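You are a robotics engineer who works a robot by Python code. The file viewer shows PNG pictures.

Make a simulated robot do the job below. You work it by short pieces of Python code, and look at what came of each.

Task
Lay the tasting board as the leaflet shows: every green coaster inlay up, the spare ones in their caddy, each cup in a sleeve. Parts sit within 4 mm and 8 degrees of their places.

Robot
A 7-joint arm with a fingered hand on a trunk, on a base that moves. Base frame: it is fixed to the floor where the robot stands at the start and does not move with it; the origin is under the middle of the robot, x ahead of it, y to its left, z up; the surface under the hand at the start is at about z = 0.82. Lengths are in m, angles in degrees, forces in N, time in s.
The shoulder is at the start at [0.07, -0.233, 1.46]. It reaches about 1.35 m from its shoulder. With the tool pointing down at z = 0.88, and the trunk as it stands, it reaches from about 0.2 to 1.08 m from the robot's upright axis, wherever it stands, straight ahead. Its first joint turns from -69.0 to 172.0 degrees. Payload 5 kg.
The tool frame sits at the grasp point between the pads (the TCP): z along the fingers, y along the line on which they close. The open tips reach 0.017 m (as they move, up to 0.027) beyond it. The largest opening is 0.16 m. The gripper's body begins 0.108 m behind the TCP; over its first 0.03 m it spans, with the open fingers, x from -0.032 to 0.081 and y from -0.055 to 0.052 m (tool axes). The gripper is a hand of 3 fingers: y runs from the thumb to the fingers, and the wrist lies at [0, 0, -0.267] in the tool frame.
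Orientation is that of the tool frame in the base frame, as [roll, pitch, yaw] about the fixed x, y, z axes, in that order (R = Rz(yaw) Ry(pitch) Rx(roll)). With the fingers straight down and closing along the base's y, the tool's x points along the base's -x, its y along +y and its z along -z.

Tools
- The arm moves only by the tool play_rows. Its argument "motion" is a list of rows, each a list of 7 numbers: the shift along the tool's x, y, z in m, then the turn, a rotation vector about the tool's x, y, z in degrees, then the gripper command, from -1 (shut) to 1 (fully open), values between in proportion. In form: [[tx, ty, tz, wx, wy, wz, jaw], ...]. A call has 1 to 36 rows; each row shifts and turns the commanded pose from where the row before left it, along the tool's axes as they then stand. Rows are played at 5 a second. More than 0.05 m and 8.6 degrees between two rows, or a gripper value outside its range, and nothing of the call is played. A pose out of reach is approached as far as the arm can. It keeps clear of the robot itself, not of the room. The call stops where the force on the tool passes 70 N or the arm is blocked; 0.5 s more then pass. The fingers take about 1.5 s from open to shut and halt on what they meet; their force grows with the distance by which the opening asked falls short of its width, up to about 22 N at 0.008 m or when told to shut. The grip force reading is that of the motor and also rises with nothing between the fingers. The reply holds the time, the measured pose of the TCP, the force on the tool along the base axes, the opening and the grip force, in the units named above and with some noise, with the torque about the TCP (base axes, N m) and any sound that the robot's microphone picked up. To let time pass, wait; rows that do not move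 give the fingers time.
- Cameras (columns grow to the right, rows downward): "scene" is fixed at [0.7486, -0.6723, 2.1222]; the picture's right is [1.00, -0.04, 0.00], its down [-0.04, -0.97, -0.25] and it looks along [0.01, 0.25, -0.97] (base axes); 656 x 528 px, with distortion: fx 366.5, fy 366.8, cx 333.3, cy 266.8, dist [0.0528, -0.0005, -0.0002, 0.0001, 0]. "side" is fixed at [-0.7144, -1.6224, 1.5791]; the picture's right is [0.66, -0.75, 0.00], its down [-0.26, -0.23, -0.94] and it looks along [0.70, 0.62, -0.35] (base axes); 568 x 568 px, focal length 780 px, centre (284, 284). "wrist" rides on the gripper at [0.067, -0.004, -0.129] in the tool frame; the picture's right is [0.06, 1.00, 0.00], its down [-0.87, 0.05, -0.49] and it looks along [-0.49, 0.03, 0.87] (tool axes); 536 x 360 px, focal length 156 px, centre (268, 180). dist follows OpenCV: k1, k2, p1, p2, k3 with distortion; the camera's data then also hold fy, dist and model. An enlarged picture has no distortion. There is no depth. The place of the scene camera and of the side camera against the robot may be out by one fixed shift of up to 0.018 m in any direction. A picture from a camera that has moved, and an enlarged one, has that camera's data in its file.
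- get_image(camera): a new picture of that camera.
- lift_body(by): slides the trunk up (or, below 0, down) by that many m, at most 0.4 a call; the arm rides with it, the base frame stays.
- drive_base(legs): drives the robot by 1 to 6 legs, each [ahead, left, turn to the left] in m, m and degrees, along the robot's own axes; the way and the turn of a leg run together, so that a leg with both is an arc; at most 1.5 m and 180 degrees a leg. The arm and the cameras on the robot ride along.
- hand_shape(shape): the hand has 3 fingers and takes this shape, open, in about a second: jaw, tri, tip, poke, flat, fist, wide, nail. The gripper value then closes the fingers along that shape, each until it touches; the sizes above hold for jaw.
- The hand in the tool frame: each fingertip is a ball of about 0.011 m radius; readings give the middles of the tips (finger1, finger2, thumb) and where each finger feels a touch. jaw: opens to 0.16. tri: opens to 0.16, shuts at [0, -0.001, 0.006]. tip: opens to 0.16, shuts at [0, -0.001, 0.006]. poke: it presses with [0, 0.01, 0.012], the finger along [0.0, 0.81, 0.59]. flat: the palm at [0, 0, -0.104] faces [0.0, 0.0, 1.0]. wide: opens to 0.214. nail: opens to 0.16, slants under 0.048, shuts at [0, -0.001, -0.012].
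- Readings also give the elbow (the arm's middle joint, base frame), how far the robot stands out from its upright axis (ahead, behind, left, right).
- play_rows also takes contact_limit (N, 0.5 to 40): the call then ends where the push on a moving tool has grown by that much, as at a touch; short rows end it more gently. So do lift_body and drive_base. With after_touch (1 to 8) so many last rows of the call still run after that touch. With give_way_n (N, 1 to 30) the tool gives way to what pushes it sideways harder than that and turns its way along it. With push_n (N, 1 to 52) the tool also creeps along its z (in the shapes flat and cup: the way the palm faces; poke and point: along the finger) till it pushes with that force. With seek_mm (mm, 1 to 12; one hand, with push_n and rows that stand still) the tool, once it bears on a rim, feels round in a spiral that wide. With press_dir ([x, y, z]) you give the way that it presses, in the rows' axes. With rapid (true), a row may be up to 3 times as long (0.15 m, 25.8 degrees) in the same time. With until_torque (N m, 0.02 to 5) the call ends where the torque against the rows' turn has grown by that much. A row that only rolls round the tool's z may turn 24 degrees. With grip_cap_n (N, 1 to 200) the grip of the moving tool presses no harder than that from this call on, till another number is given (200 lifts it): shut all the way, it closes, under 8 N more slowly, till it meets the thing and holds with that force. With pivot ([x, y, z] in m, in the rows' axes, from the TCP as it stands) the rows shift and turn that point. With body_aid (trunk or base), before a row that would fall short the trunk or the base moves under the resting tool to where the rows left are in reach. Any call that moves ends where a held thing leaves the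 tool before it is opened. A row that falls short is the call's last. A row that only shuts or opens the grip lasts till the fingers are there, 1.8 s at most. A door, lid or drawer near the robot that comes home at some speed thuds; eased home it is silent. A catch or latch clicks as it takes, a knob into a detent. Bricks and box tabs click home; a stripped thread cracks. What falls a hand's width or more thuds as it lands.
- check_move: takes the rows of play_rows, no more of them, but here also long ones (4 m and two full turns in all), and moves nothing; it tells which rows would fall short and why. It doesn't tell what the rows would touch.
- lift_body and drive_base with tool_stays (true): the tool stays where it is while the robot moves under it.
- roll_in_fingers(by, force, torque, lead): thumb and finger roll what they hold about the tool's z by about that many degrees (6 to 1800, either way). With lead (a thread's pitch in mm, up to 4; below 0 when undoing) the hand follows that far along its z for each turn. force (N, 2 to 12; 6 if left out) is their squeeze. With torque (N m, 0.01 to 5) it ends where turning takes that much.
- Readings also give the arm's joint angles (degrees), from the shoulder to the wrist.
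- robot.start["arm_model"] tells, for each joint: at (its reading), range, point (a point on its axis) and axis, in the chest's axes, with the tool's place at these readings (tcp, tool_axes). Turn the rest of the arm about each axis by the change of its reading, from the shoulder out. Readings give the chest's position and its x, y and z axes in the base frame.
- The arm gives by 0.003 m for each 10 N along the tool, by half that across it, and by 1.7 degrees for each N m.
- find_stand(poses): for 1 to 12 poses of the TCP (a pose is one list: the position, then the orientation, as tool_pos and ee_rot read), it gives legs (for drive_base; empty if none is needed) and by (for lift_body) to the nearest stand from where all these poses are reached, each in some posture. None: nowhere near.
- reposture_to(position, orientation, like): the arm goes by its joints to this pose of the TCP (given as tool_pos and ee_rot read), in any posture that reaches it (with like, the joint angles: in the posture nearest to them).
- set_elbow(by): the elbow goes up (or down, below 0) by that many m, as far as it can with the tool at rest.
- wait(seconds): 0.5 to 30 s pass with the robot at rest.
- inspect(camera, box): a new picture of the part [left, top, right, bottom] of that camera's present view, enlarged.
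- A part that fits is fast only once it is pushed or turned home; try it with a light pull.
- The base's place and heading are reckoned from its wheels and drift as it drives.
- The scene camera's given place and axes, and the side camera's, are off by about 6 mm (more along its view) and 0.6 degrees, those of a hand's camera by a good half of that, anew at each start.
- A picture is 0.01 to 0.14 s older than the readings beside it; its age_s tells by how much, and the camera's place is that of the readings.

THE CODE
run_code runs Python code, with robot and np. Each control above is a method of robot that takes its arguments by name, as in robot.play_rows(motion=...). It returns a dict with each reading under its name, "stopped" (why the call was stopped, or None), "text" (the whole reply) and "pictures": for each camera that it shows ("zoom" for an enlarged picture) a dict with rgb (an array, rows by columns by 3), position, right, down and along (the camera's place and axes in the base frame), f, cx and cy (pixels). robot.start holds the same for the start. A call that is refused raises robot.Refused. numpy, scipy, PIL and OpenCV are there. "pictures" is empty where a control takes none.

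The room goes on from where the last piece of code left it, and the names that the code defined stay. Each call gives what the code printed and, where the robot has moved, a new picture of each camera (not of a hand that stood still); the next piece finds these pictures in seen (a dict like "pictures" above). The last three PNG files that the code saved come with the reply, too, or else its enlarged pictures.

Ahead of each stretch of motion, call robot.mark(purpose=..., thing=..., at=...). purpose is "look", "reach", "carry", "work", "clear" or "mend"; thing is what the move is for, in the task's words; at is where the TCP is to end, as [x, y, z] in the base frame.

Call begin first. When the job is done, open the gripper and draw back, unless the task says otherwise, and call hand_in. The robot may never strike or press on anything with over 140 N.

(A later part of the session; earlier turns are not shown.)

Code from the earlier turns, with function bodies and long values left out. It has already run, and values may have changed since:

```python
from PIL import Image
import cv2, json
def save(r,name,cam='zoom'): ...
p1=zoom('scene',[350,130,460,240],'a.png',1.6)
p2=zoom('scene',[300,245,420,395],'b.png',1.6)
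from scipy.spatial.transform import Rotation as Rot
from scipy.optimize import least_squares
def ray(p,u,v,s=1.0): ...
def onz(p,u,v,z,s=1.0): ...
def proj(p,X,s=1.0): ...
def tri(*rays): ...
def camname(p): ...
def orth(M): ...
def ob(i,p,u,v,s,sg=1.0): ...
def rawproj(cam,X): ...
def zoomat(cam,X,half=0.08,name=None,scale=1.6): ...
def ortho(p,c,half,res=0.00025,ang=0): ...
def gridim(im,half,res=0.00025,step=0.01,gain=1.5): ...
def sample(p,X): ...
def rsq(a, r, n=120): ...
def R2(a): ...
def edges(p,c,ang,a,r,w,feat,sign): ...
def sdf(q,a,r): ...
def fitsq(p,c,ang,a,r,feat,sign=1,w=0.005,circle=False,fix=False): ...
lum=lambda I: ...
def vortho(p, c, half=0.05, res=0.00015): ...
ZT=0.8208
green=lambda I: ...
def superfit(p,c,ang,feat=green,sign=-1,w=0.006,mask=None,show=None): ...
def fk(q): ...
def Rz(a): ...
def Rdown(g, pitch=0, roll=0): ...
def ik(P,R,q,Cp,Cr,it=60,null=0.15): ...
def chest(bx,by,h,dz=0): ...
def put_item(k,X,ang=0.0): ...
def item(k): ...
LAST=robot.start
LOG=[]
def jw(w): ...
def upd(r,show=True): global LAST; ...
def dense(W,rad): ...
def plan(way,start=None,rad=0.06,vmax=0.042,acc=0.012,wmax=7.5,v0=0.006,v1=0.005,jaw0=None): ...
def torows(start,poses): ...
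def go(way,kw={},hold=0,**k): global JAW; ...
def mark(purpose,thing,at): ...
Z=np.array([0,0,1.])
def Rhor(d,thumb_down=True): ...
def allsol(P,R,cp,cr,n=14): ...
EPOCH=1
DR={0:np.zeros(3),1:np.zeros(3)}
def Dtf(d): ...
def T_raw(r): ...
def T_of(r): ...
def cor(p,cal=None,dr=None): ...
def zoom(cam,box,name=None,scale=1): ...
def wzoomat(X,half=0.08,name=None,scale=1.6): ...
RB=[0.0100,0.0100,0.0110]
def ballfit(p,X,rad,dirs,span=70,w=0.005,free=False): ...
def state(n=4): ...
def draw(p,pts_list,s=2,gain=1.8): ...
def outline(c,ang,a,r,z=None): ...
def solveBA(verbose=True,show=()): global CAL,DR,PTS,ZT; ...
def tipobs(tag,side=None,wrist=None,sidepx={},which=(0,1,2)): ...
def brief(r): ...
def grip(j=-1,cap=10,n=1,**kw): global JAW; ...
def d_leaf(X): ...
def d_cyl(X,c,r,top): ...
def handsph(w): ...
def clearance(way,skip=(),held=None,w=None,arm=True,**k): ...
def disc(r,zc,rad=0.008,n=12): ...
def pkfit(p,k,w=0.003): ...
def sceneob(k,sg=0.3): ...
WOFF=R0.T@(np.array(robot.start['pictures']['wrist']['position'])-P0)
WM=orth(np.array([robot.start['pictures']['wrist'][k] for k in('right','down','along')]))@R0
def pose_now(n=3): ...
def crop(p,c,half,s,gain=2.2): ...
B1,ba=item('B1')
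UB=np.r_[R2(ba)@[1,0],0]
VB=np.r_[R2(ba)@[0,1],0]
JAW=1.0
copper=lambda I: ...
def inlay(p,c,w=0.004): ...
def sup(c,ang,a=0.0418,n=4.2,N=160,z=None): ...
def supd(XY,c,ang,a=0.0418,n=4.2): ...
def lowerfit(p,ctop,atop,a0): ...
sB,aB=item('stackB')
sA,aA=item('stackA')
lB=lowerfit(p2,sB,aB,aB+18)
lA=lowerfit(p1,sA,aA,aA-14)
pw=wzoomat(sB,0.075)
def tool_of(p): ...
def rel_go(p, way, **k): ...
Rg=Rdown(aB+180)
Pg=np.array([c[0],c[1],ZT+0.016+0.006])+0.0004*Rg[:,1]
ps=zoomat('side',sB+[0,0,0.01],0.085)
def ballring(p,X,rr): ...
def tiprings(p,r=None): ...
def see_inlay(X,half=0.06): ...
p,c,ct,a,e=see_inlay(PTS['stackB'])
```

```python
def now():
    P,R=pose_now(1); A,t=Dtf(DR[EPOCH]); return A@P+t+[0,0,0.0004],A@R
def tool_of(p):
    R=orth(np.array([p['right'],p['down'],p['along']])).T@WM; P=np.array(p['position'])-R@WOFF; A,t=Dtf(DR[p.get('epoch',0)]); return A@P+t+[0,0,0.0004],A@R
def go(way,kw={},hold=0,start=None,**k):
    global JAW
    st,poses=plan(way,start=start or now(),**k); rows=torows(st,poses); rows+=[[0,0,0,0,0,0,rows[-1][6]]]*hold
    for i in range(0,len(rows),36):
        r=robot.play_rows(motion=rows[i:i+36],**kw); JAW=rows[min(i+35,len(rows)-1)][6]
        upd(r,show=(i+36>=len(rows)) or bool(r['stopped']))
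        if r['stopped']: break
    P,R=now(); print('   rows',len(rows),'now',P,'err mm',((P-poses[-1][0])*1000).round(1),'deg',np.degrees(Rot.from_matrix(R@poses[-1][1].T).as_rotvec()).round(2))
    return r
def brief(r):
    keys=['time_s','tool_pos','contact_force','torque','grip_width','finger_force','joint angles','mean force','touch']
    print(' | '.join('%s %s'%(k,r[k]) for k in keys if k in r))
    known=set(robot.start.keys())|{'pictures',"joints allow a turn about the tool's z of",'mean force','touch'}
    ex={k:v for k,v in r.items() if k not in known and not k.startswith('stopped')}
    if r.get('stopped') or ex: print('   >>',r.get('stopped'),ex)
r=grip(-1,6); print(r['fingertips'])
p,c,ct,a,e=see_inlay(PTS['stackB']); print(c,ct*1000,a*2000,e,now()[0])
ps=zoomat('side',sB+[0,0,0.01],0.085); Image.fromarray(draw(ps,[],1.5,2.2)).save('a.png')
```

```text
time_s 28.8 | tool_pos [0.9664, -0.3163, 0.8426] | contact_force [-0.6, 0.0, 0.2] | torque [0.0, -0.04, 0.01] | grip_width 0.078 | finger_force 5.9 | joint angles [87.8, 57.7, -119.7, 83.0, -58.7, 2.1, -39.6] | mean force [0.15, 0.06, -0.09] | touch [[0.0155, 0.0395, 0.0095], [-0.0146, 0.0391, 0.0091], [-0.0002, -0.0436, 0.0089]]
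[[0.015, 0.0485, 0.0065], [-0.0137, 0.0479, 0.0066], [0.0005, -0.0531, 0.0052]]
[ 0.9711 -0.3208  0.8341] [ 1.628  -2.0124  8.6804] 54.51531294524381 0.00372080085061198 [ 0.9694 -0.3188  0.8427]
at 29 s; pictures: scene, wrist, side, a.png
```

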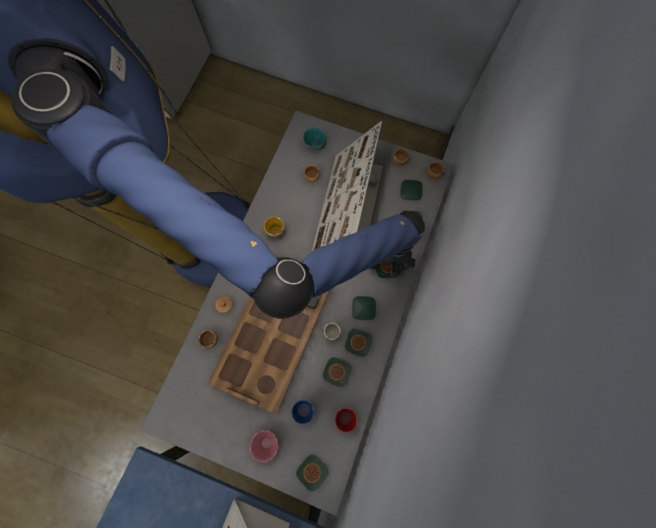

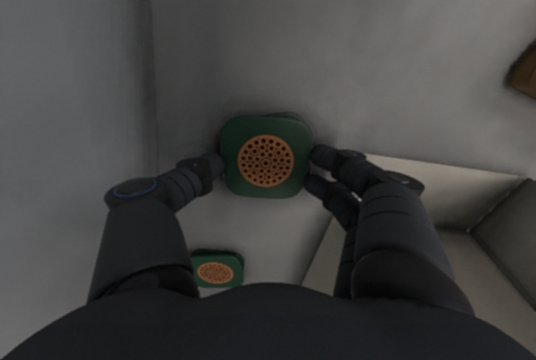

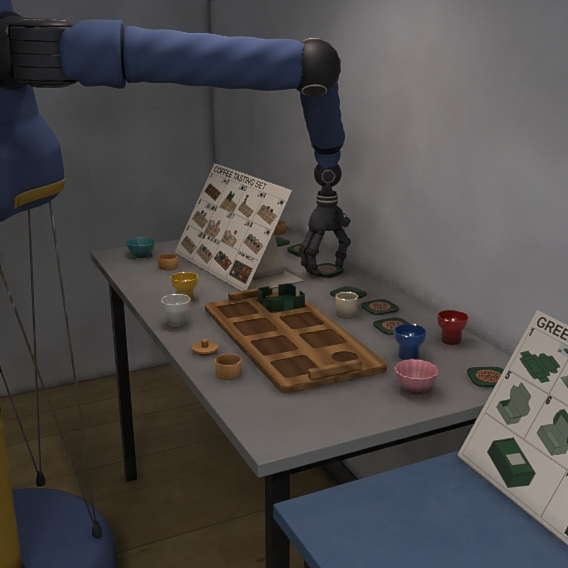

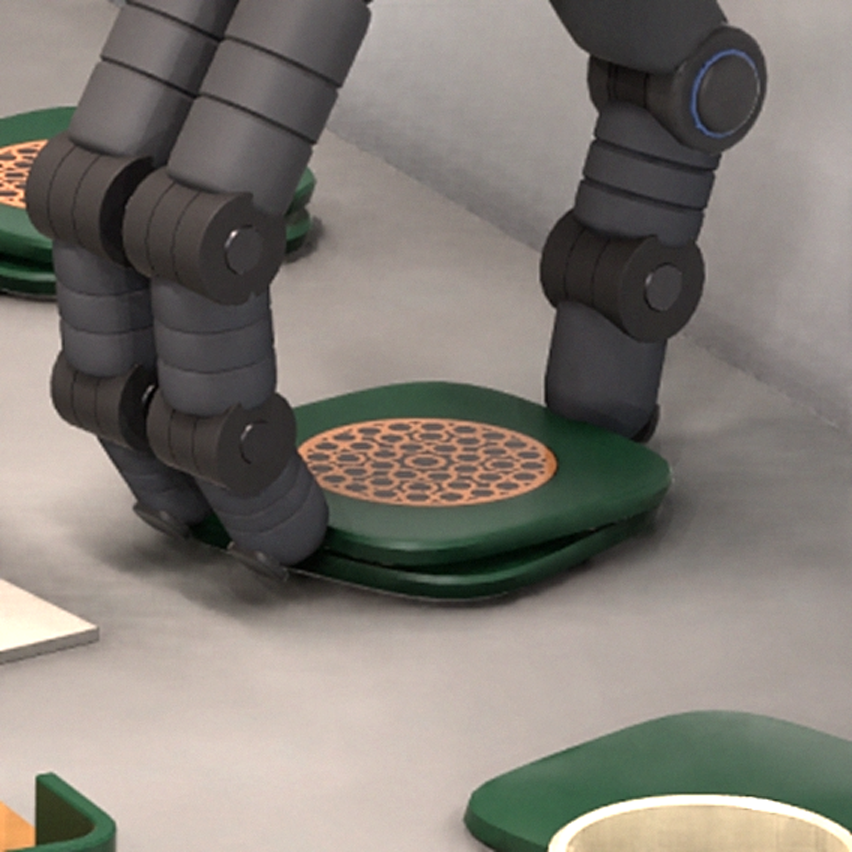

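```python
cin=ct+[0,0,0.0035]   # coaster middle in the tool frame
CADC=item('B1')[0]+0.0009*VB; ZW=0.8700
def caddy_pose(cin,th,cc,ang,gap=0.0015):
    Rp=Rdown(ang+180,0,-th); u=np.r_[R2(ang)@[1,0],0]; v=np.r_[R2(ang)@[0,1],0]
    P=np.array([cc[0],cc[1],0])+0.0018*u-Rp@cin+Rp[:,0]*cin[0]*0.6
    f=np.array(LAST['fingertips'][:2]).mean(0); P[2]=ZW+0.010+gap-(Rp@f)[2]
    return P,Rp
Pp,Rp=caddy_pose(cin,17,CADC,ba); print(Pp,Pp+Rp@cin)
P,R=now()
way=[(P+[0,0,0.07],R),([0.87,-0.445,0.93],Rdown(162,0,-5)),(Pp+[0,0,0.068],Rp),(Pp+[0,0,0.032],Rp)]
clearance(way,w=0.08,held=disc(0.05,0.012))
mark('carry','spare green coaster',Pp); r=go(way,vmax=0.035)
pw=wzoomat(CADC+[0,0,0.03],0.08); ps=zoomat('side',CADC+[0,0,0.04],0.09,'b.png',1.4)
im=gridim(ortho(pw,[CADC[0],CADC[1],ZW],0.07,0.00018,ba)[0],0.07,0.00018,0.0484,3.0); Image.fromarray(im).save('a.png')
```

```text
[ 0.678  -0.4073  0.8737] [ 0.6759 -0.4081  0.8614]
   clearance: {'leaf': (35, 0), 'wall': (35, 1)} of 22 ik err 0.0 q end [  88.   83. -114.  107.  -73.    7.  -29.]
time_s 32.3 | tool_pos [0.6763, -0.4047, 0.9032] | contact_force [-0.3, -0.3, -0.5] | torque [-0.02, 0.01, 0.01] | grip_width 0.0772 | finger_force 6.2 | joint angles [89.9, 83.9, -116.9, 108.6, -72.4, 6.2, -28.6] | touch [[0.0151, 0.04, 0.0091], [-0.0149, 0.0382, 0.0098], [-0.0001, -0.0434, 0.0095]]
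   rows 15 now [ 0.6792 -0.4075  0.9037] err mm [ 1.2 -0.2 -1.9] deg [ 0.   -0.22  0.04]
at 32 s; pictures: scene, wrist, side, b.png, a.png
```

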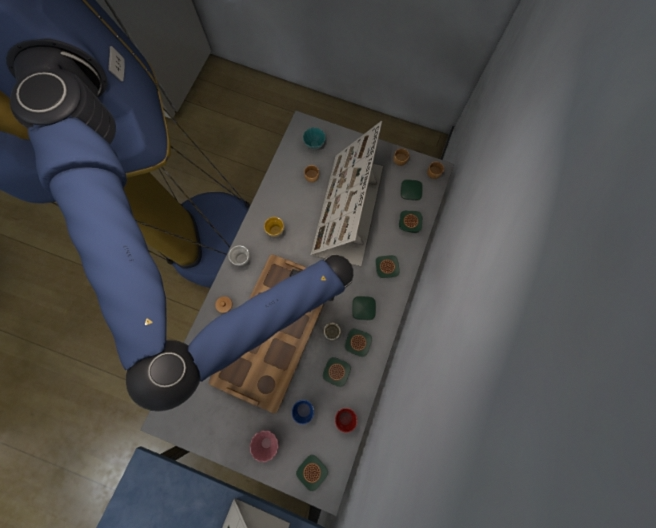

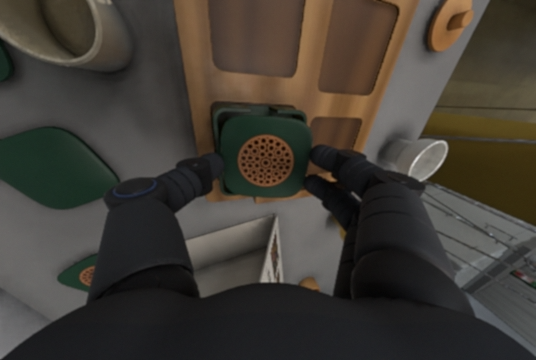

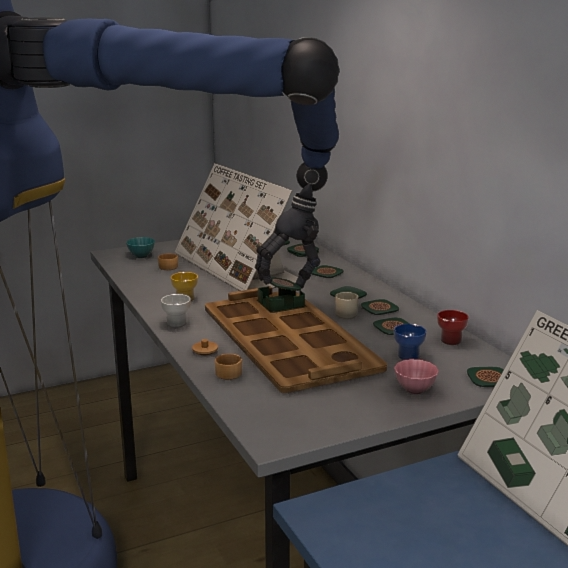

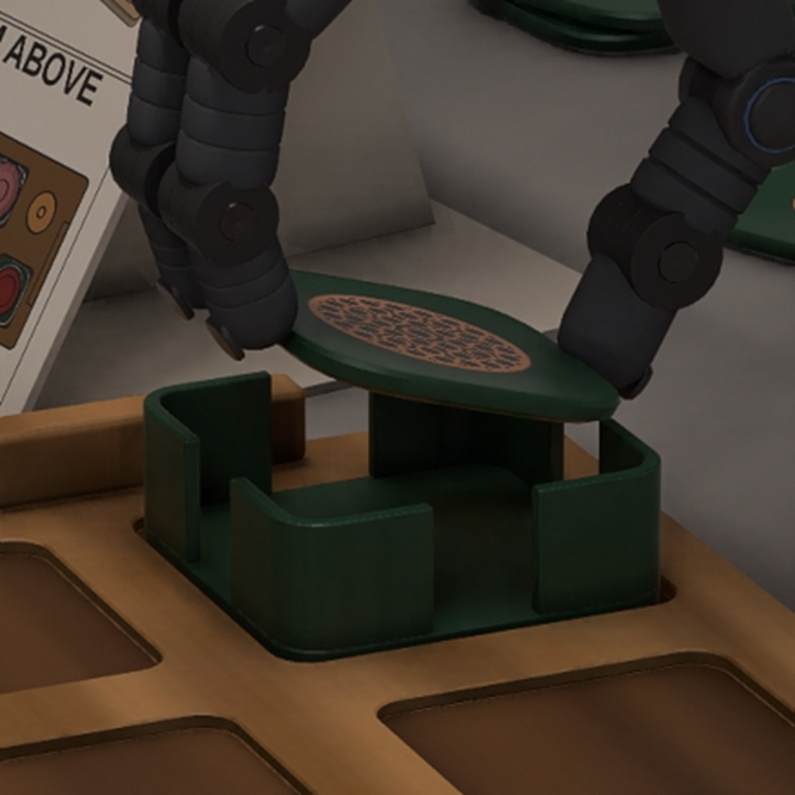

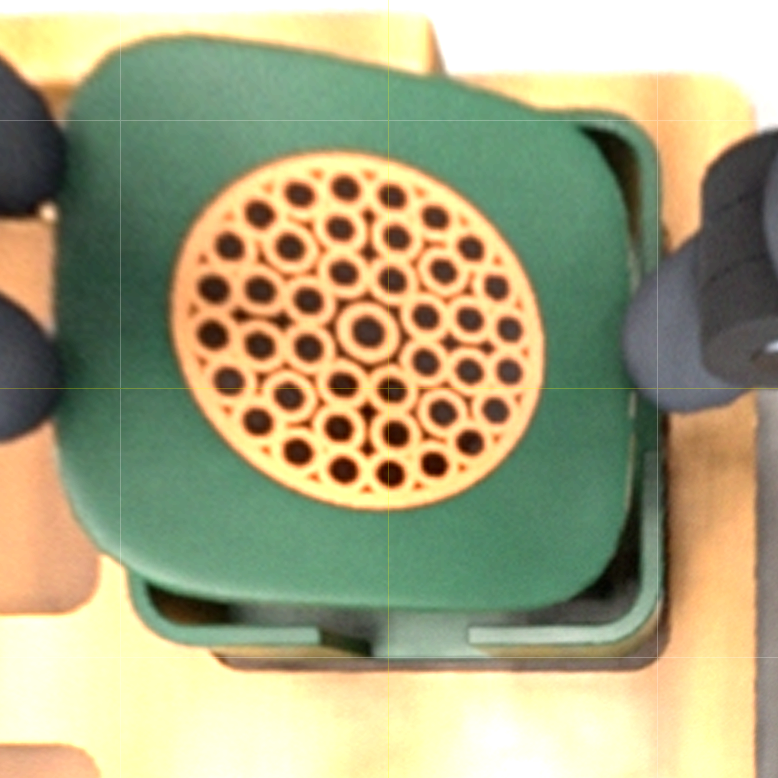

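```python
CMD=(Pp+[0,0,0.032],Rp); TRK=[]
def go(way,kw={},hold=0,mix=0.5,**k):
    # plan from a mix of the accumulated command and the measured pose
    global JAW,CMD
    Pm,Rm=now(); st0=(CMD[0]+mix*(Pm-CMD[0]),Rot.from_rotvec(mix*Rot.from_matrix(Rm@CMD[1].T).as_rotvec()).as_matrix()@CMD[1])
    st,poses=plan(way,start=st0,**k); rows=torows(st,poses); rows+=[[0,0,0,0,0,0,rows[-1][6]]]*hold
    Pc,Rc=CMD; done=0
    for i in range(0,len(rows),36):
        r=robot.play_rows(motion=rows[i:i+36],**kw); JAW=rows[min(i+35,len(rows)-1)][6]
        upd(r,show=(i+36>=len(rows)) or bool(r['stopped']))
        if r['stopped']: break
    P,R=now(); line=[Pc]
    for w in rows: Pc=Pc+Rc@np.array(w[:3]); Rc=Rc@Rot.from_rotvec(np.radians(w[3:6])).as_matrix(); line.append(Pc)
    if r['stopped']:
        L=np.vstack([np.linspace(a,b,40) for a,b in zip(line[:-1],line[1:])]); Pc=L[np.linalg.norm(L-P,axis=1).argmin()]
    CMD=(Pc,Rc); TRK.append((P-Pc,r['joint angles'],bool(r['stopped'])))
    print('   rows',len(rows),'now',P,'err mm',((P-poses[-1][0])*1000).round(1),'deg',np.degrees(Rot.from_matrix(R@poses[-1][1].T).as_rotvec()).round(2),'now-cmd',((P-Pc)*1000).round(1))
    return r
P,R=now()
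c_w=P+R@ct
def ptsup(P,R,ct,dz=0.0012): return sup([ct[0],ct[1],ct[2]+dz],0)@R.T+P
Image.fromarray(draw(ps,[(ptsup(P,R,ct),(255,255,0)),(outline(CADC,ba,0.0484,0.014,ZW),(0,255,255))],1.6,2.2)).save('a.png')
Pp,Rp=caddy_pose(cin,17,CADC+0.0011*UB+0.002*VB,ba)
mark('carry','spare green coaster',Pp)
r=go([(Pp+[0,0,0.024],Rp),(Pp,Rp)],kw=dict(contact_limit=2.5),rad=0.004,vmax=0.005,v0=0.004,v1=0.003)
ps=zoomat('side',CADC+[0,0,0.03],0.09); Image.fromarray(draw(ps,[],1.5,2.2)).save('b.png')
```

```text
time_s 34.1 | tool_pos [0.6754, -0.4038, 0.8724] | contact_force [-0.3, 0.1, -1.0] | torque [0.01, -0.01, 0.0] | grip_width 0.0772 | finger_force 6.3 | joint angles [91.0, 82.0, -122.3, 107.1, -68.0, 6.0, -28.7] | touch [[0.0147, 0.0399, 0.0093], [-0.0151, 0.0388, 0.0088], [0.0004, -0.0446, 0.0092]]
   rows 7 now [ 0.6765 -0.4065  0.8733] err mm [-3.4 -0.6 -0.4] deg [-0.02  0.09  0.06] now-cmd [-2.7 -0.7 -1.4]
at 34 s; pictures: scene, wrist, side, a.png, b.png
```

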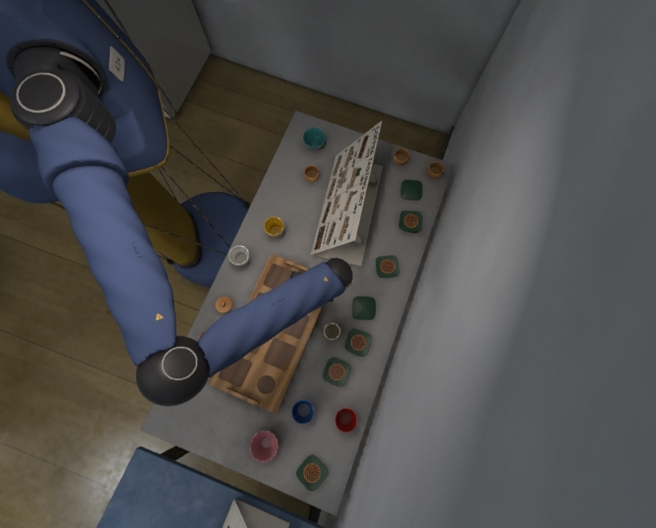

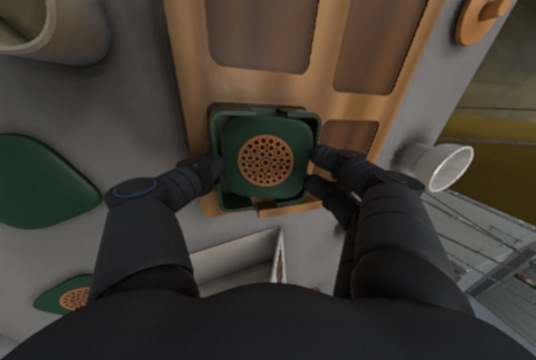

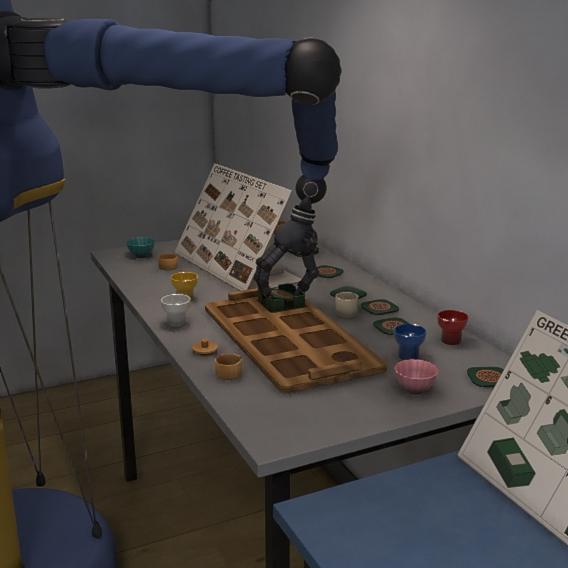

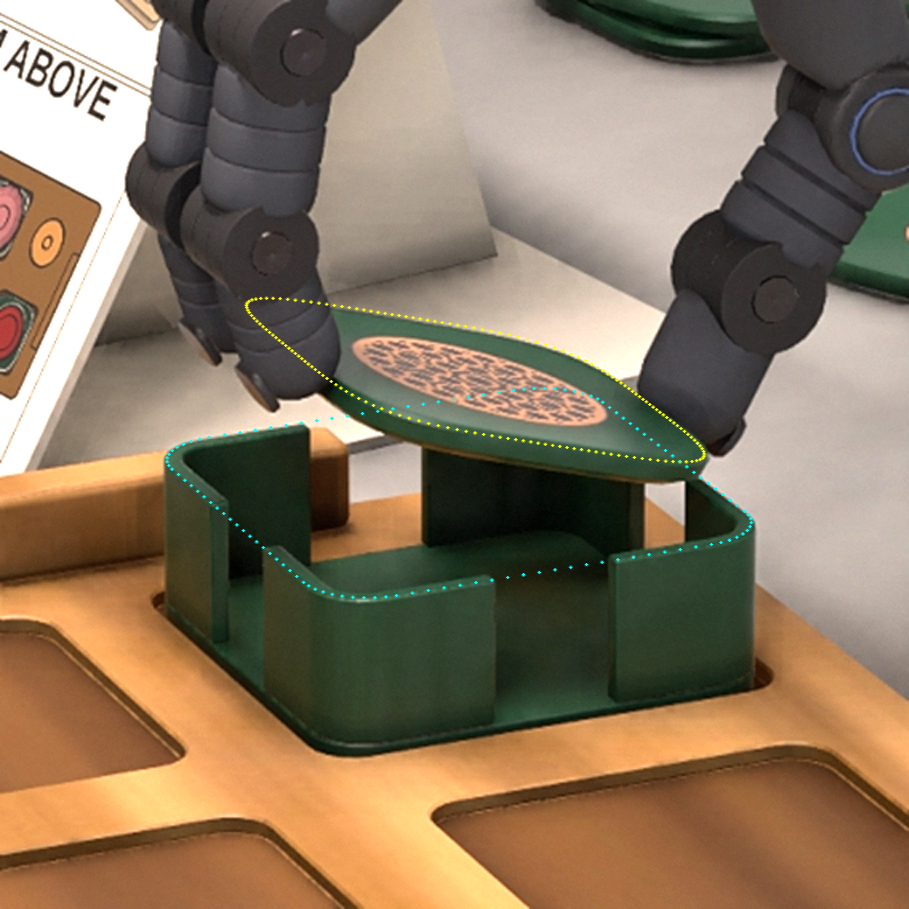

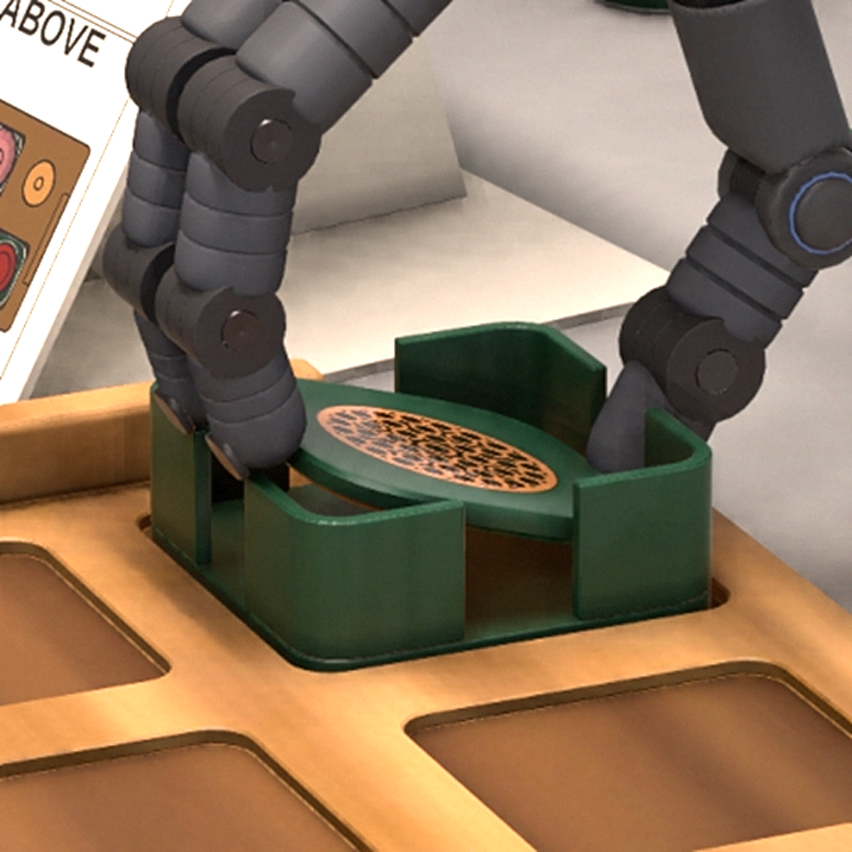

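```python
def caddy_seen(p,c0):
    # outer and inner top edges of the walls; returns the middle in the picture's frame
    c=np.array([c0[0],c0[1],ZW]); best=None
    Pq,_=rsq(0.0466,0.0122,240); keep=np.abs(Pq).min(1)>0.016; Pq=Pq[keep]; Nq=_[keep]
    im,X=ortho(p,c,0.062,0.0002,ba); I=cv2.GaussianBlur(np.log(im.astype(np.float32).mean(-1)+8),(0,0),1.2); n=im.shape[0]
    def S(Q): return cv2.remap(I,((n-1)/2+Q[...,0]/0.0002).astype(np.float32),((n-1)/2-Q[...,1]/0.0002).astype(np.float32),cv2.INTER_LINEAR)
    g=np.arange(-0.006,0.00601,0.0002); D=np.stack(np.meshgrid(g,g),-1).reshape(-1,1,2); sc=0
    for o in (-0.00175,0.00175): sc=sc+np.minimum(np.abs(S(D+Pq+Nq*(o+0.0004))-S(D+Pq+Nq*(o-0.0004))),0.3).mean(1)
    d=D[sc.argmax(),0]; return c+d[0]*UB+d[1]*VB,im
pw=wzoomat(CADC+[0,0,0.03],0.08); cs_,im=caddy_seen(pw,CADC); P,R=tool_of(pw); cw=P+R@cin
print('caddy',(cs_-CADC)@UB*1000,(cs_-CADC)@VB*1000,'coaster-caddy',(cw-cs_)@UB*1000,(cw-cs_)@VB*1000,cw[2])
Image.fromarray(draw(pw,[(outline(cs_,ba,0.0484,0.014),(0,255,255)),(ptsup(P,R,ct),(255,255,0))],1.6,2.2)).save('a.png')
```

```text
caddy 0.39999999999992036 0.7999999999999906 coaster-caddy -0.310410211242331 -1.7233234427650397 0.8610341236067084
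at 34 s; pictures: a.png
```

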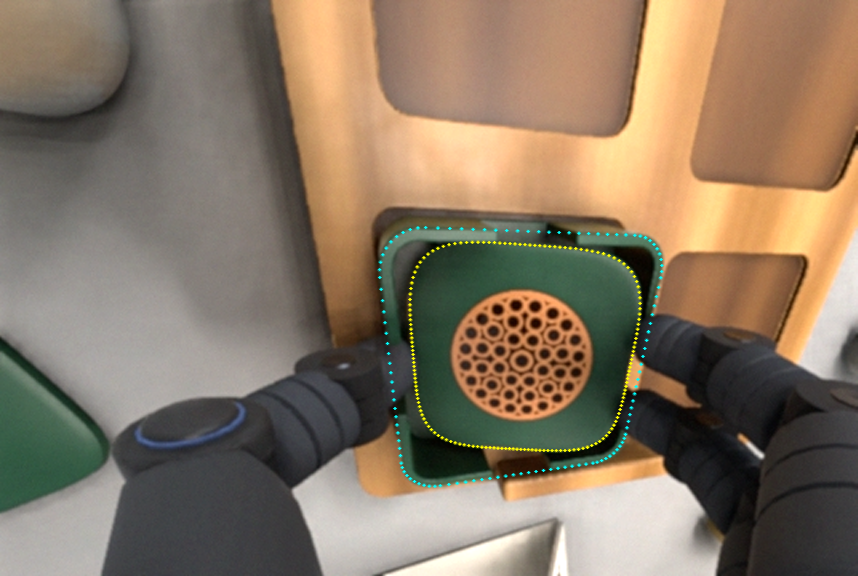

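```python
mark('clear','spare green coaster',now()[0]+[0,0,0.07])
r=grip(jw(0.091),6)
ps=zoomat('side',CADC+[0,0,0.03],0.09); Image.fromarray(draw(ps,[],1.4,2.2)).save('b.png')
pt=zoomat('scene',item('stackB')[0],0.07); c,a,e=inlay(pt,np.r_[lB[0][:2],ZT+0.007]); print(c,a,e); c,ang,a,n,e=superfit(pt,np.r_[c[:2],ZT+0.0057],lB[1]); print(c,ang,a,e); put_item('lowB',c,ang)
```

```text
time_s 35.3 | tool_pos [0.6755, -0.4038, 0.8727] | contact_force [-0.2, 0.3, 0.5] | torque [0.02, 0.0, 0.0] | grip_width 0.0901 | finger_force 0.1 | joint angles [91.0, 82.0, -122.3, 107.1, -68.0, 6.0, -28.7] | mean force [0.01, -0.17, -0.06]
[ 0.9695 -0.3226  0.8269] 0.027008839461507145 1.734723475976807e-14
[ 0.9695 -0.3226  0.8256] 3.617154188566603 0.04193787489111108 0.03954678910754808
at 35 s; pictures: scene, wrist, side, b.png
```

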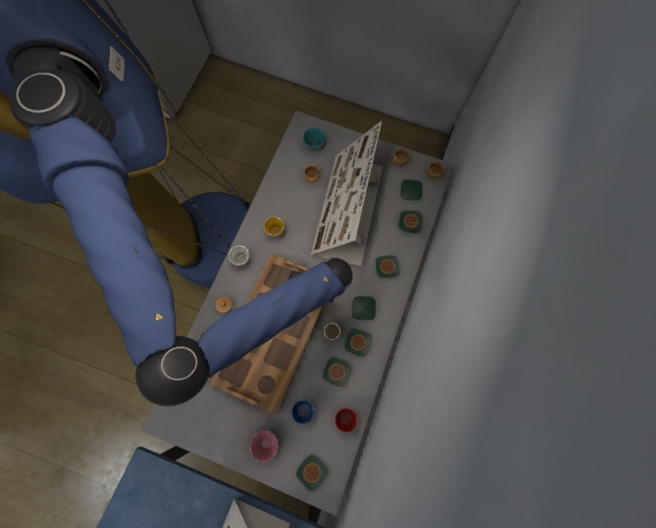

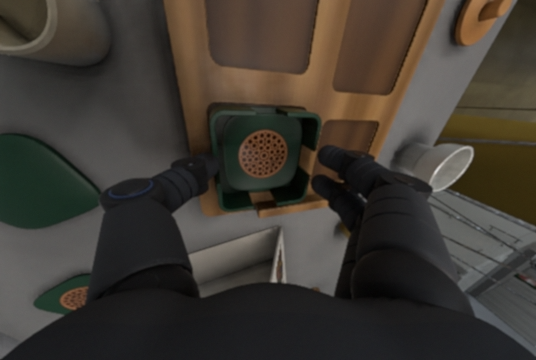

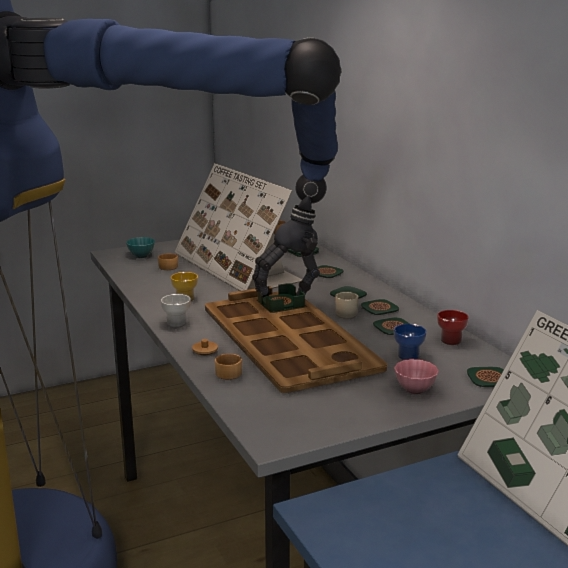

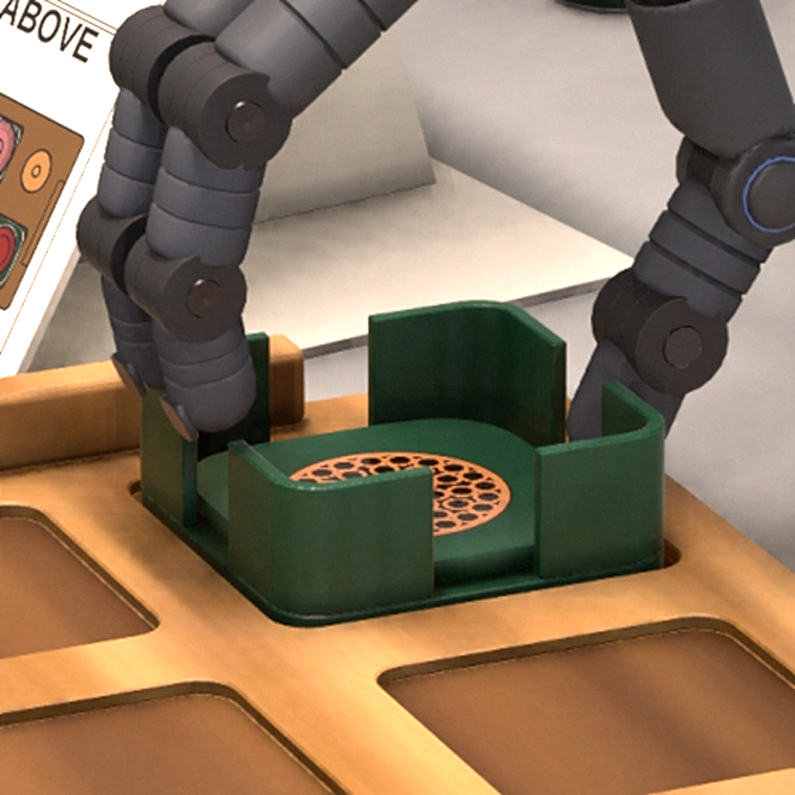

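```python
def hover_coaster(key,g,via,zg,open_=0.098,skip=()):
    c,a=item(key); Rg=Rdown(g); Pg=np.array([c[0],c[1],zg])
    way=list(via)+[(Pg+[0,0,0.06],Rg,jw(open_)),(Pg+[0,0,0.022],Rg)]
    m=clearance(way,skip=skip); assert m>0.008
    mark('reach','green coaster',Pg); return go(way,mix=0.5),Rg,Pg
def touch_down(Pg,Rg,back=0.0008,lim=2.0):
    global CMD
    r=go([(Pg+[0,0,0.012],Rg),(Pg-[0,0,0.005],Rg)],kw=dict(contact_limit=lim),rad=0.004,vmax=0.004,v0=0.004,v1=0.002)
    return r
P,R=now(); c,a=item('lowB')
r,Rg,Pg=hover_coaster('lowB',a+180,[(P+[0,0,0.065],R),([0.87,-0.445,0.93],Rdown(168,0,-4),jw(0.098))],ZT+0.017)
p,c,ct,a_,e=see_inlay(np.r_[Pg[:2],ZT+0.007]); print('seen',c,(c-Pg)*1000)
Pg=np.r_[c[:2],ZT+0.017]+0.0012*Rg[:,1]
r=touch_down(Pg,Rg)
p,c,ct,a_,e=see_inlay(c); print('in hand',ct*1000)
ps=zoomat('side',c+[0,0,0.01],0.085); Image.fromarray(draw(ps,[],1.4,2.2)).save('a.png')
```

```text
clearance: {'leaf': (39, 21), 'wall': (34, 20)} of 22 ik err 0.0 q end [  84.   58. -113.   81.  -63.    1.  -57.]
time_s 38.3 | tool_pos [0.9688, -0.3222, 0.8595] | contact_force [-0.4, 0.2, -0.4] | torque [-0.01, -0.01, -0.01] | grip_width 0.0968 | finger_force 0.0 | joint angles [90.5, 58.2, -121.3, 83.9, -59.3, 3.1, -53.5]
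   rows 13 now [ 0.9705 -0.3243  0.8585] err mm [ 1.  -1.6 -0.5] deg [-0.04  0.14 -0.14] now-cmd [-0.4 -1.9 -0.8]
seen [ 0.9684 -0.3208  0.8269] [ -1.0861   1.8145 -10.    ]
time_s 40.2 | tool_pos [0.9658, -0.3174, 0.8383] | contact_force [0.7, -0.5, 0.6] | torque [0.0, 0.03, 0.01] | grip_width 0.0965 | finger_force 0.1 | joint angles [88.5, 57.8, -121.0, 83.4, -57.9, 2.5, -53.4] | touch [None, [-0.0143, 0.0623, 0.0182], None]
   >> stopped in row 7: the force on the tool changed by as much as was asked; the commanded pose now lies on the row's line, as far along as the tool got {}
   rows 7 now [ 0.9667 -0.3219  0.8375] err mm [-0.6 -1.   5.6] deg [-0.01  0.1  -0.28] now-cmd [-0.8 -1.9  0. ]
in hand [ 0.3201 -2.7231 10.5675]
at 40 s; pictures: scene, wrist, side, a.png
```

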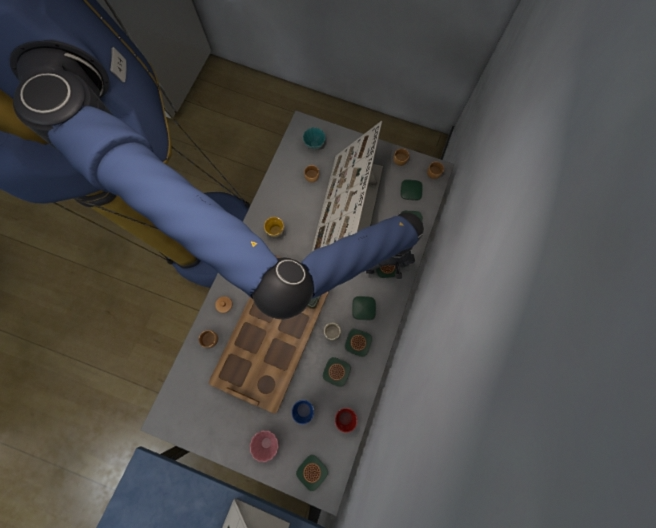

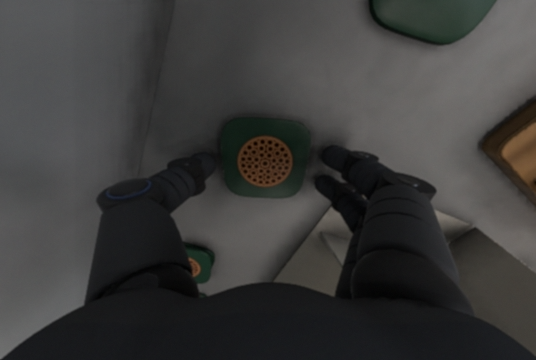

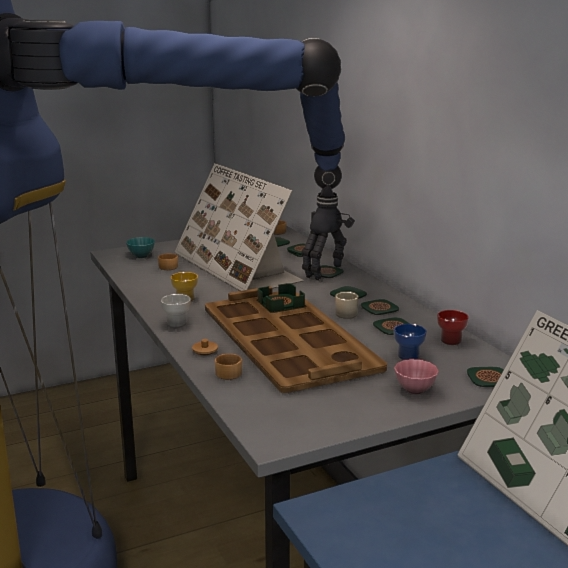

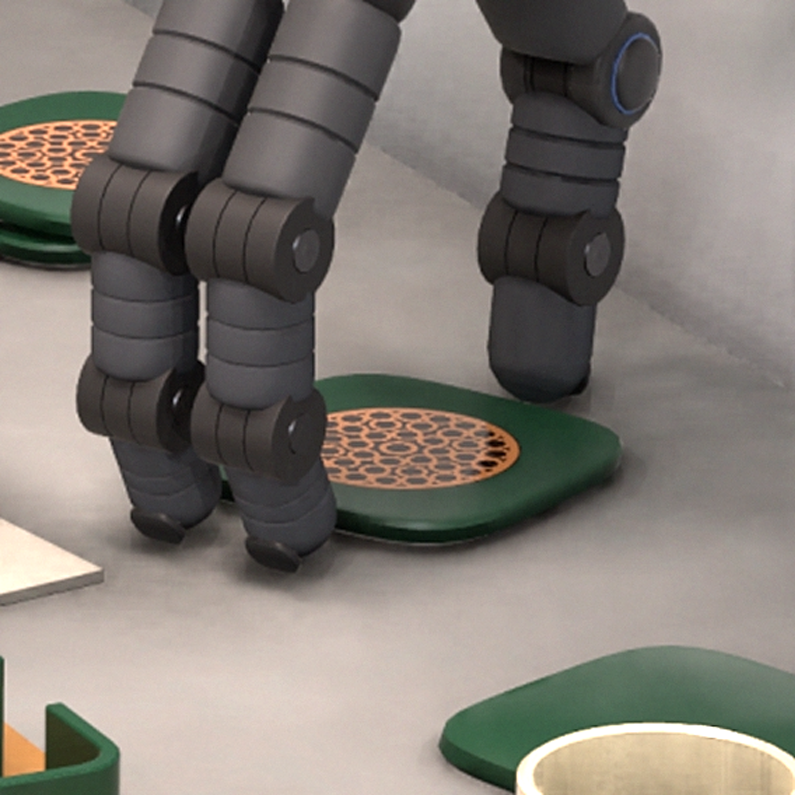

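```python
r=grip(-1,6); print(r['fingertips'],now()[0])
p,c,ct,a_,e=see_inlay(c); print('in hand',ct*1000)
ps=zoomat('side',c+[0,0,0.01],0.085); Image.fromarray(draw(ps,[],1.4,2.2)).save('a.png')
```

```text
time_s 41.7 | tool_pos [0.9642, -0.3176, 0.8391] | contact_force [-0.3, 0.7, 2.3] | torque [-0.04, 0.02, -0.02] | grip_width 0.0756 | finger_force 4.3 | joint angles [88.5, 57.8, -121.0, 83.4, -57.9, 2.4, -53.3] | mean force [-0.17, -0.02, 0.95] | touch [[0.0152, 0.0436, 0.0146], [-0.0151, 0.0394, 0.0111], [-0.0008, -0.0444, 0.0115]]
[[0.0146, 0.0477, 0.0075], [-0.0155, 0.0464, 0.0068], [-0.0004, -0.0511, 0.0046]] [ 0.9662 -0.3202  0.8396]
in hand [ 0.0938 -2.5293 12.6817]
at 42 s; pictures: scene, wrist, side, a.png
```

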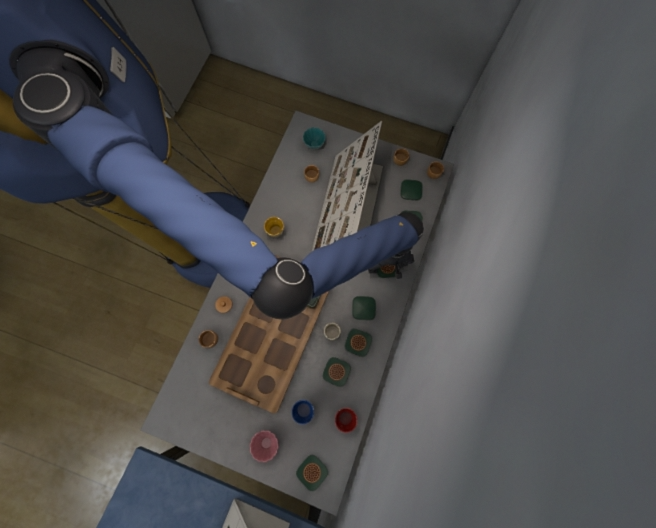

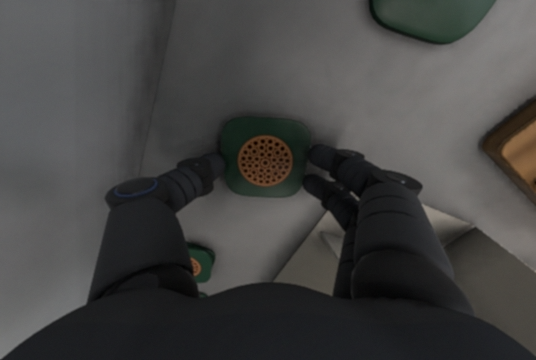

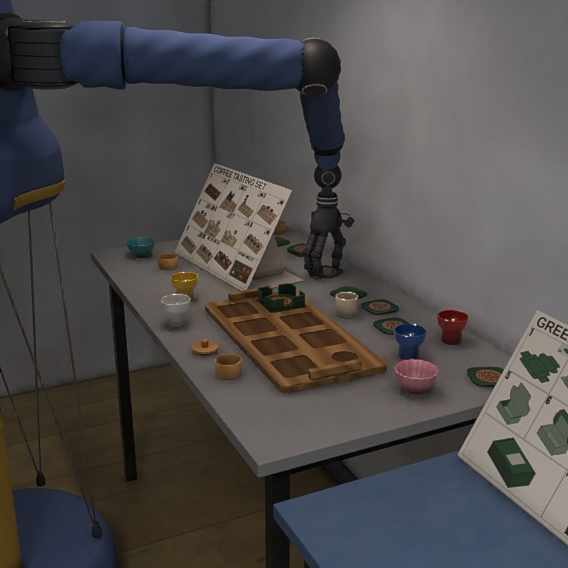

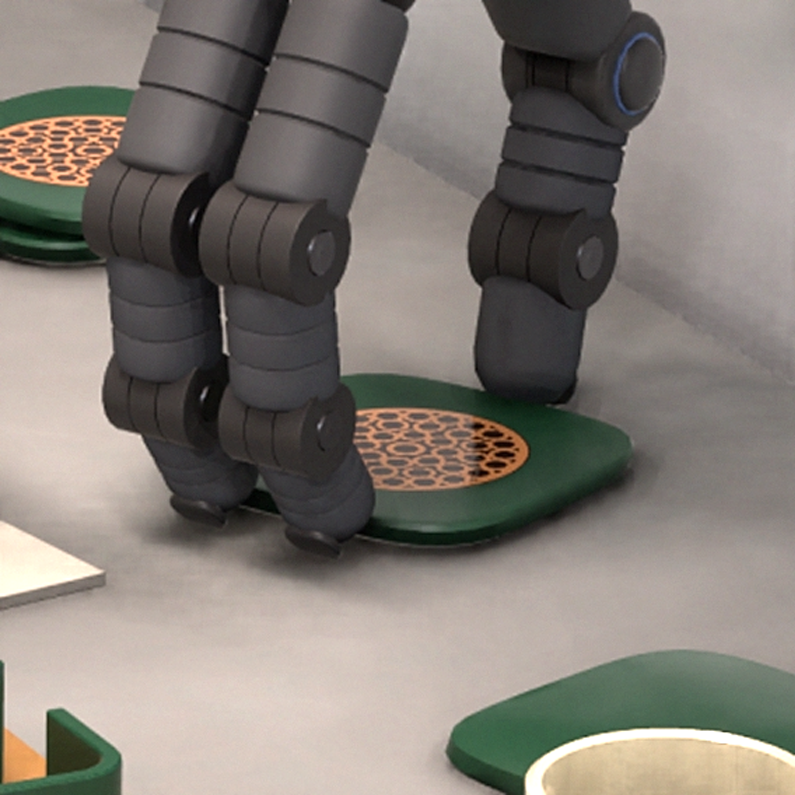

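```python
P,R=now(); mark('carry','spare green coaster',Pp)
r=go([(P+[0,0,0.016],R)],vmax=0.006,v0=0.003,v1=0.005,acc=0.003); print(r['fingertips'])
P,R=now(); p,c,ct2,a_,e=see_inlay(P+R@ct); print('in hand',ct2*1000,a_*2000)
ps=zoomat('side',c+[0,0,0.0],0.085); Image.fromarray(draw(ps,[(ptsup(P,R,ct),(255,255,0))],1.4,2.2)).save('a.png')
```

```text
time_s 42.9 | tool_pos [0.9643, -0.3183, 0.8461] | contact_force [1.1, 0.1, 0.2] | torque [0.0, 0.03, 0.05] | grip_width 0.0537 | finger_force 0.0 | joint angles [89.0, 58.2, -120.7, 84.1, -58.6, 2.3, -53.3]
   >> stopped in row 4: the held thing left the tool; the commanded pose is now the measured one {}
   rows 4 now [ 0.9667 -0.3218  0.8465] err mm [ 0.5 -1.6 -9.1] deg [0.05 0.01 0.07] now-cmd [-0.4 -1.8 -0.1]
[[0.0156, 0.035, 0.006], [-0.0154, 0.0381, 0.0065], [-0.0001, -0.0389, 0.004]]
in hand [ 3.0921 -3.1873 12.6886] 51.89739754556035
at 44 s; pictures: scene, wrist, side, a.png
```

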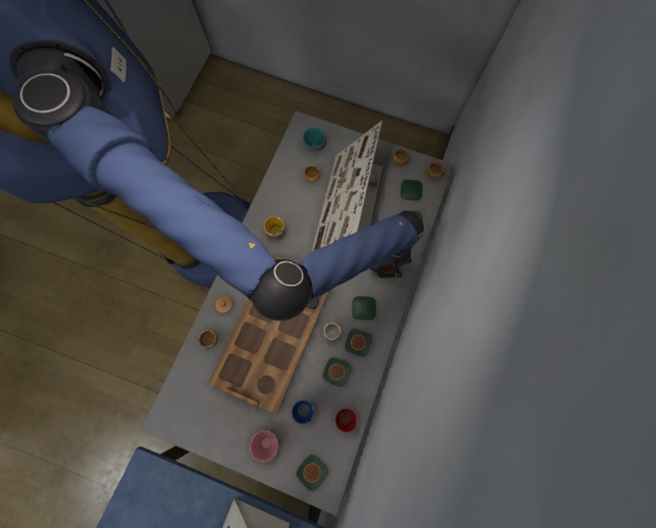

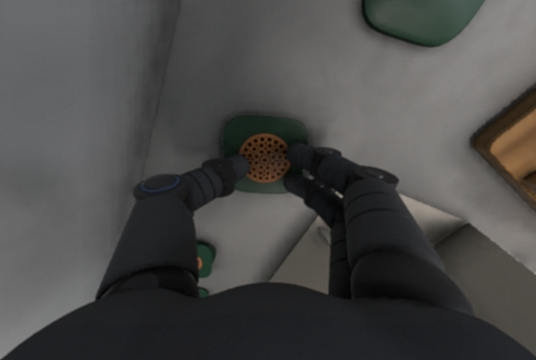

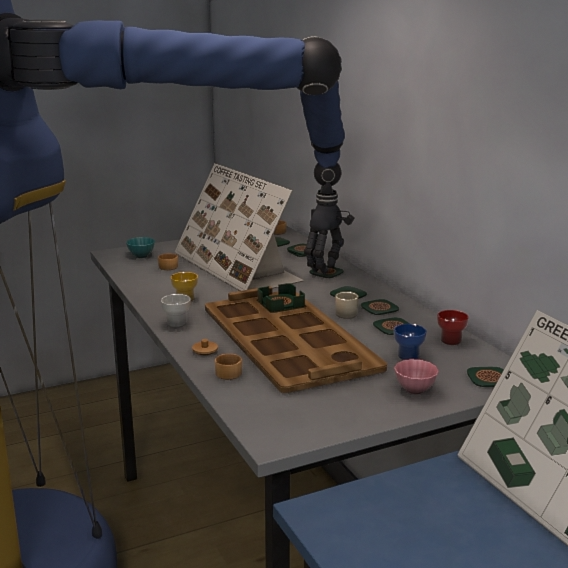

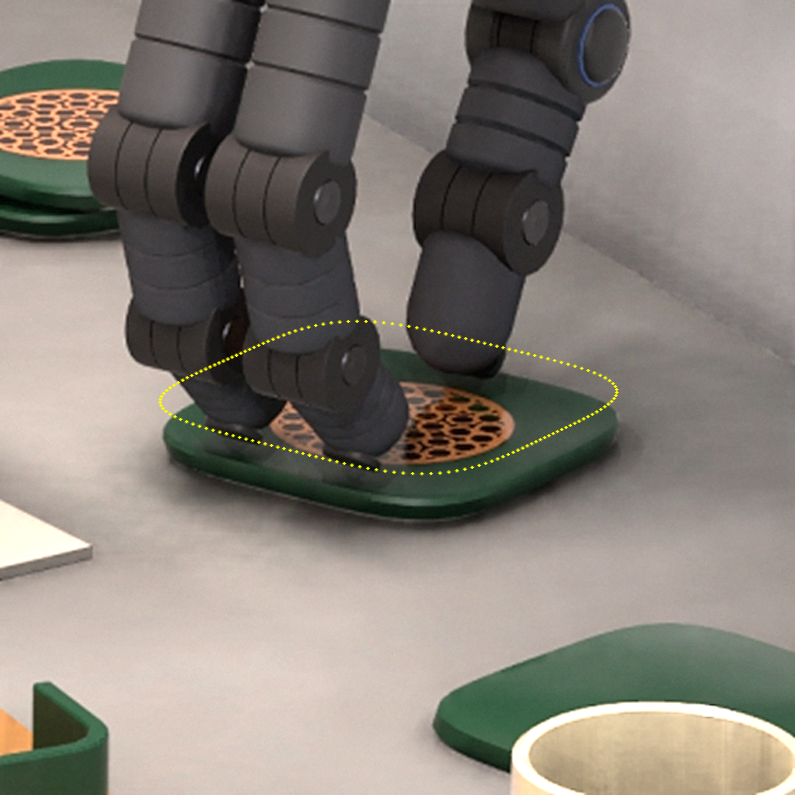

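```python
P,R=now(); CMD=(P,R); c,a=item('lowB'); Rg=Rdown(a+180,0,-1.9)
mark('mend','green coaster',[c[0],c[1],ZT+0.017])
r=go([(P+[0,0,0.003],Rg,jw(0.094))],hold=3,vmax=0.002)
p,c,ct,a_,e=see_inlay(np.r_[c[:2],ZT+0.007]); cs,an,_,_,e=superfit(p,np.r_[c[:2],ZT+0.0057],a); print('seen',c,an,e)
Rg=Rdown(an+180,0,-1.9); Pg=np.r_[c[:2],ZT+0.017]+0.002*Rdown(an+180)[:,1]
r=go([(Pg+[0,0,0.006],Rg),(Pg-[0,0,0.005],Rg)],kw=dict(contact_limit=3),rad=0.003,vmax=0.003,v0=0.003,v1=0.002); print(r['fingertips'])
ps=zoomat('side',c+[0,0,0.01],0.085); Image.fromarray(draw(ps,[],1.4,2.2)).save('a.png')
```

```text
time_s 46.1 | tool_pos [0.9642, -0.3196, 0.8506] | contact_force [0.8, -0.2, 0.9] | torque [-0.01, 0.01, 0.02] | grip_width 0.0935 | finger_force 0.1 | joint angles [89.3, 57.4, -120.7, 82.7, -60.4, 4.2, -54.1] | mean force [-0.28, 0.07, -0.01]
   rows 5 now [ 0.9656 -0.323   0.8504] err mm [-0.9 -1.   0.6] deg [ 0.04 -0.04 -0.03] now-cmd [-0.9 -1.   0.6]
seen [ 0.9687 -0.3218  0.8269] 3.7117508307510225 0.13340714398832332
time_s 47.7 | tool_pos [0.9641, -0.3175, 0.8399] | contact_force [0.6, -0.2, -0.8] | torque [0.03, 0.0, -0.02] | grip_width 0.0936 | finger_force 0.2 | joint angles [88.3, 57.0, -120.6, 82.0, -59.6, 4.0, -54.1] | touch [None, None, [-0.0003, -0.0662, 0.0173]]
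   >> stopped in row 6: the force on the tool changed by as much as was asked; the commanded pose now lies on the row's line, as far along as the tool got {}
   rows 7 now [ 0.9659 -0.3212  0.8401] err mm [-0.8  0.7  8.2] deg [-0.08 -0.18 -0.1 ] now-cmd [-1.3  0.2 -0. ]
[[0.0155, 0.0576, 0.0076], [-0.015, 0.0566, 0.006], [0.0006, -0.059, 0.0056]]
at 48 s; pictures: scene, wrist, side, a.png
```

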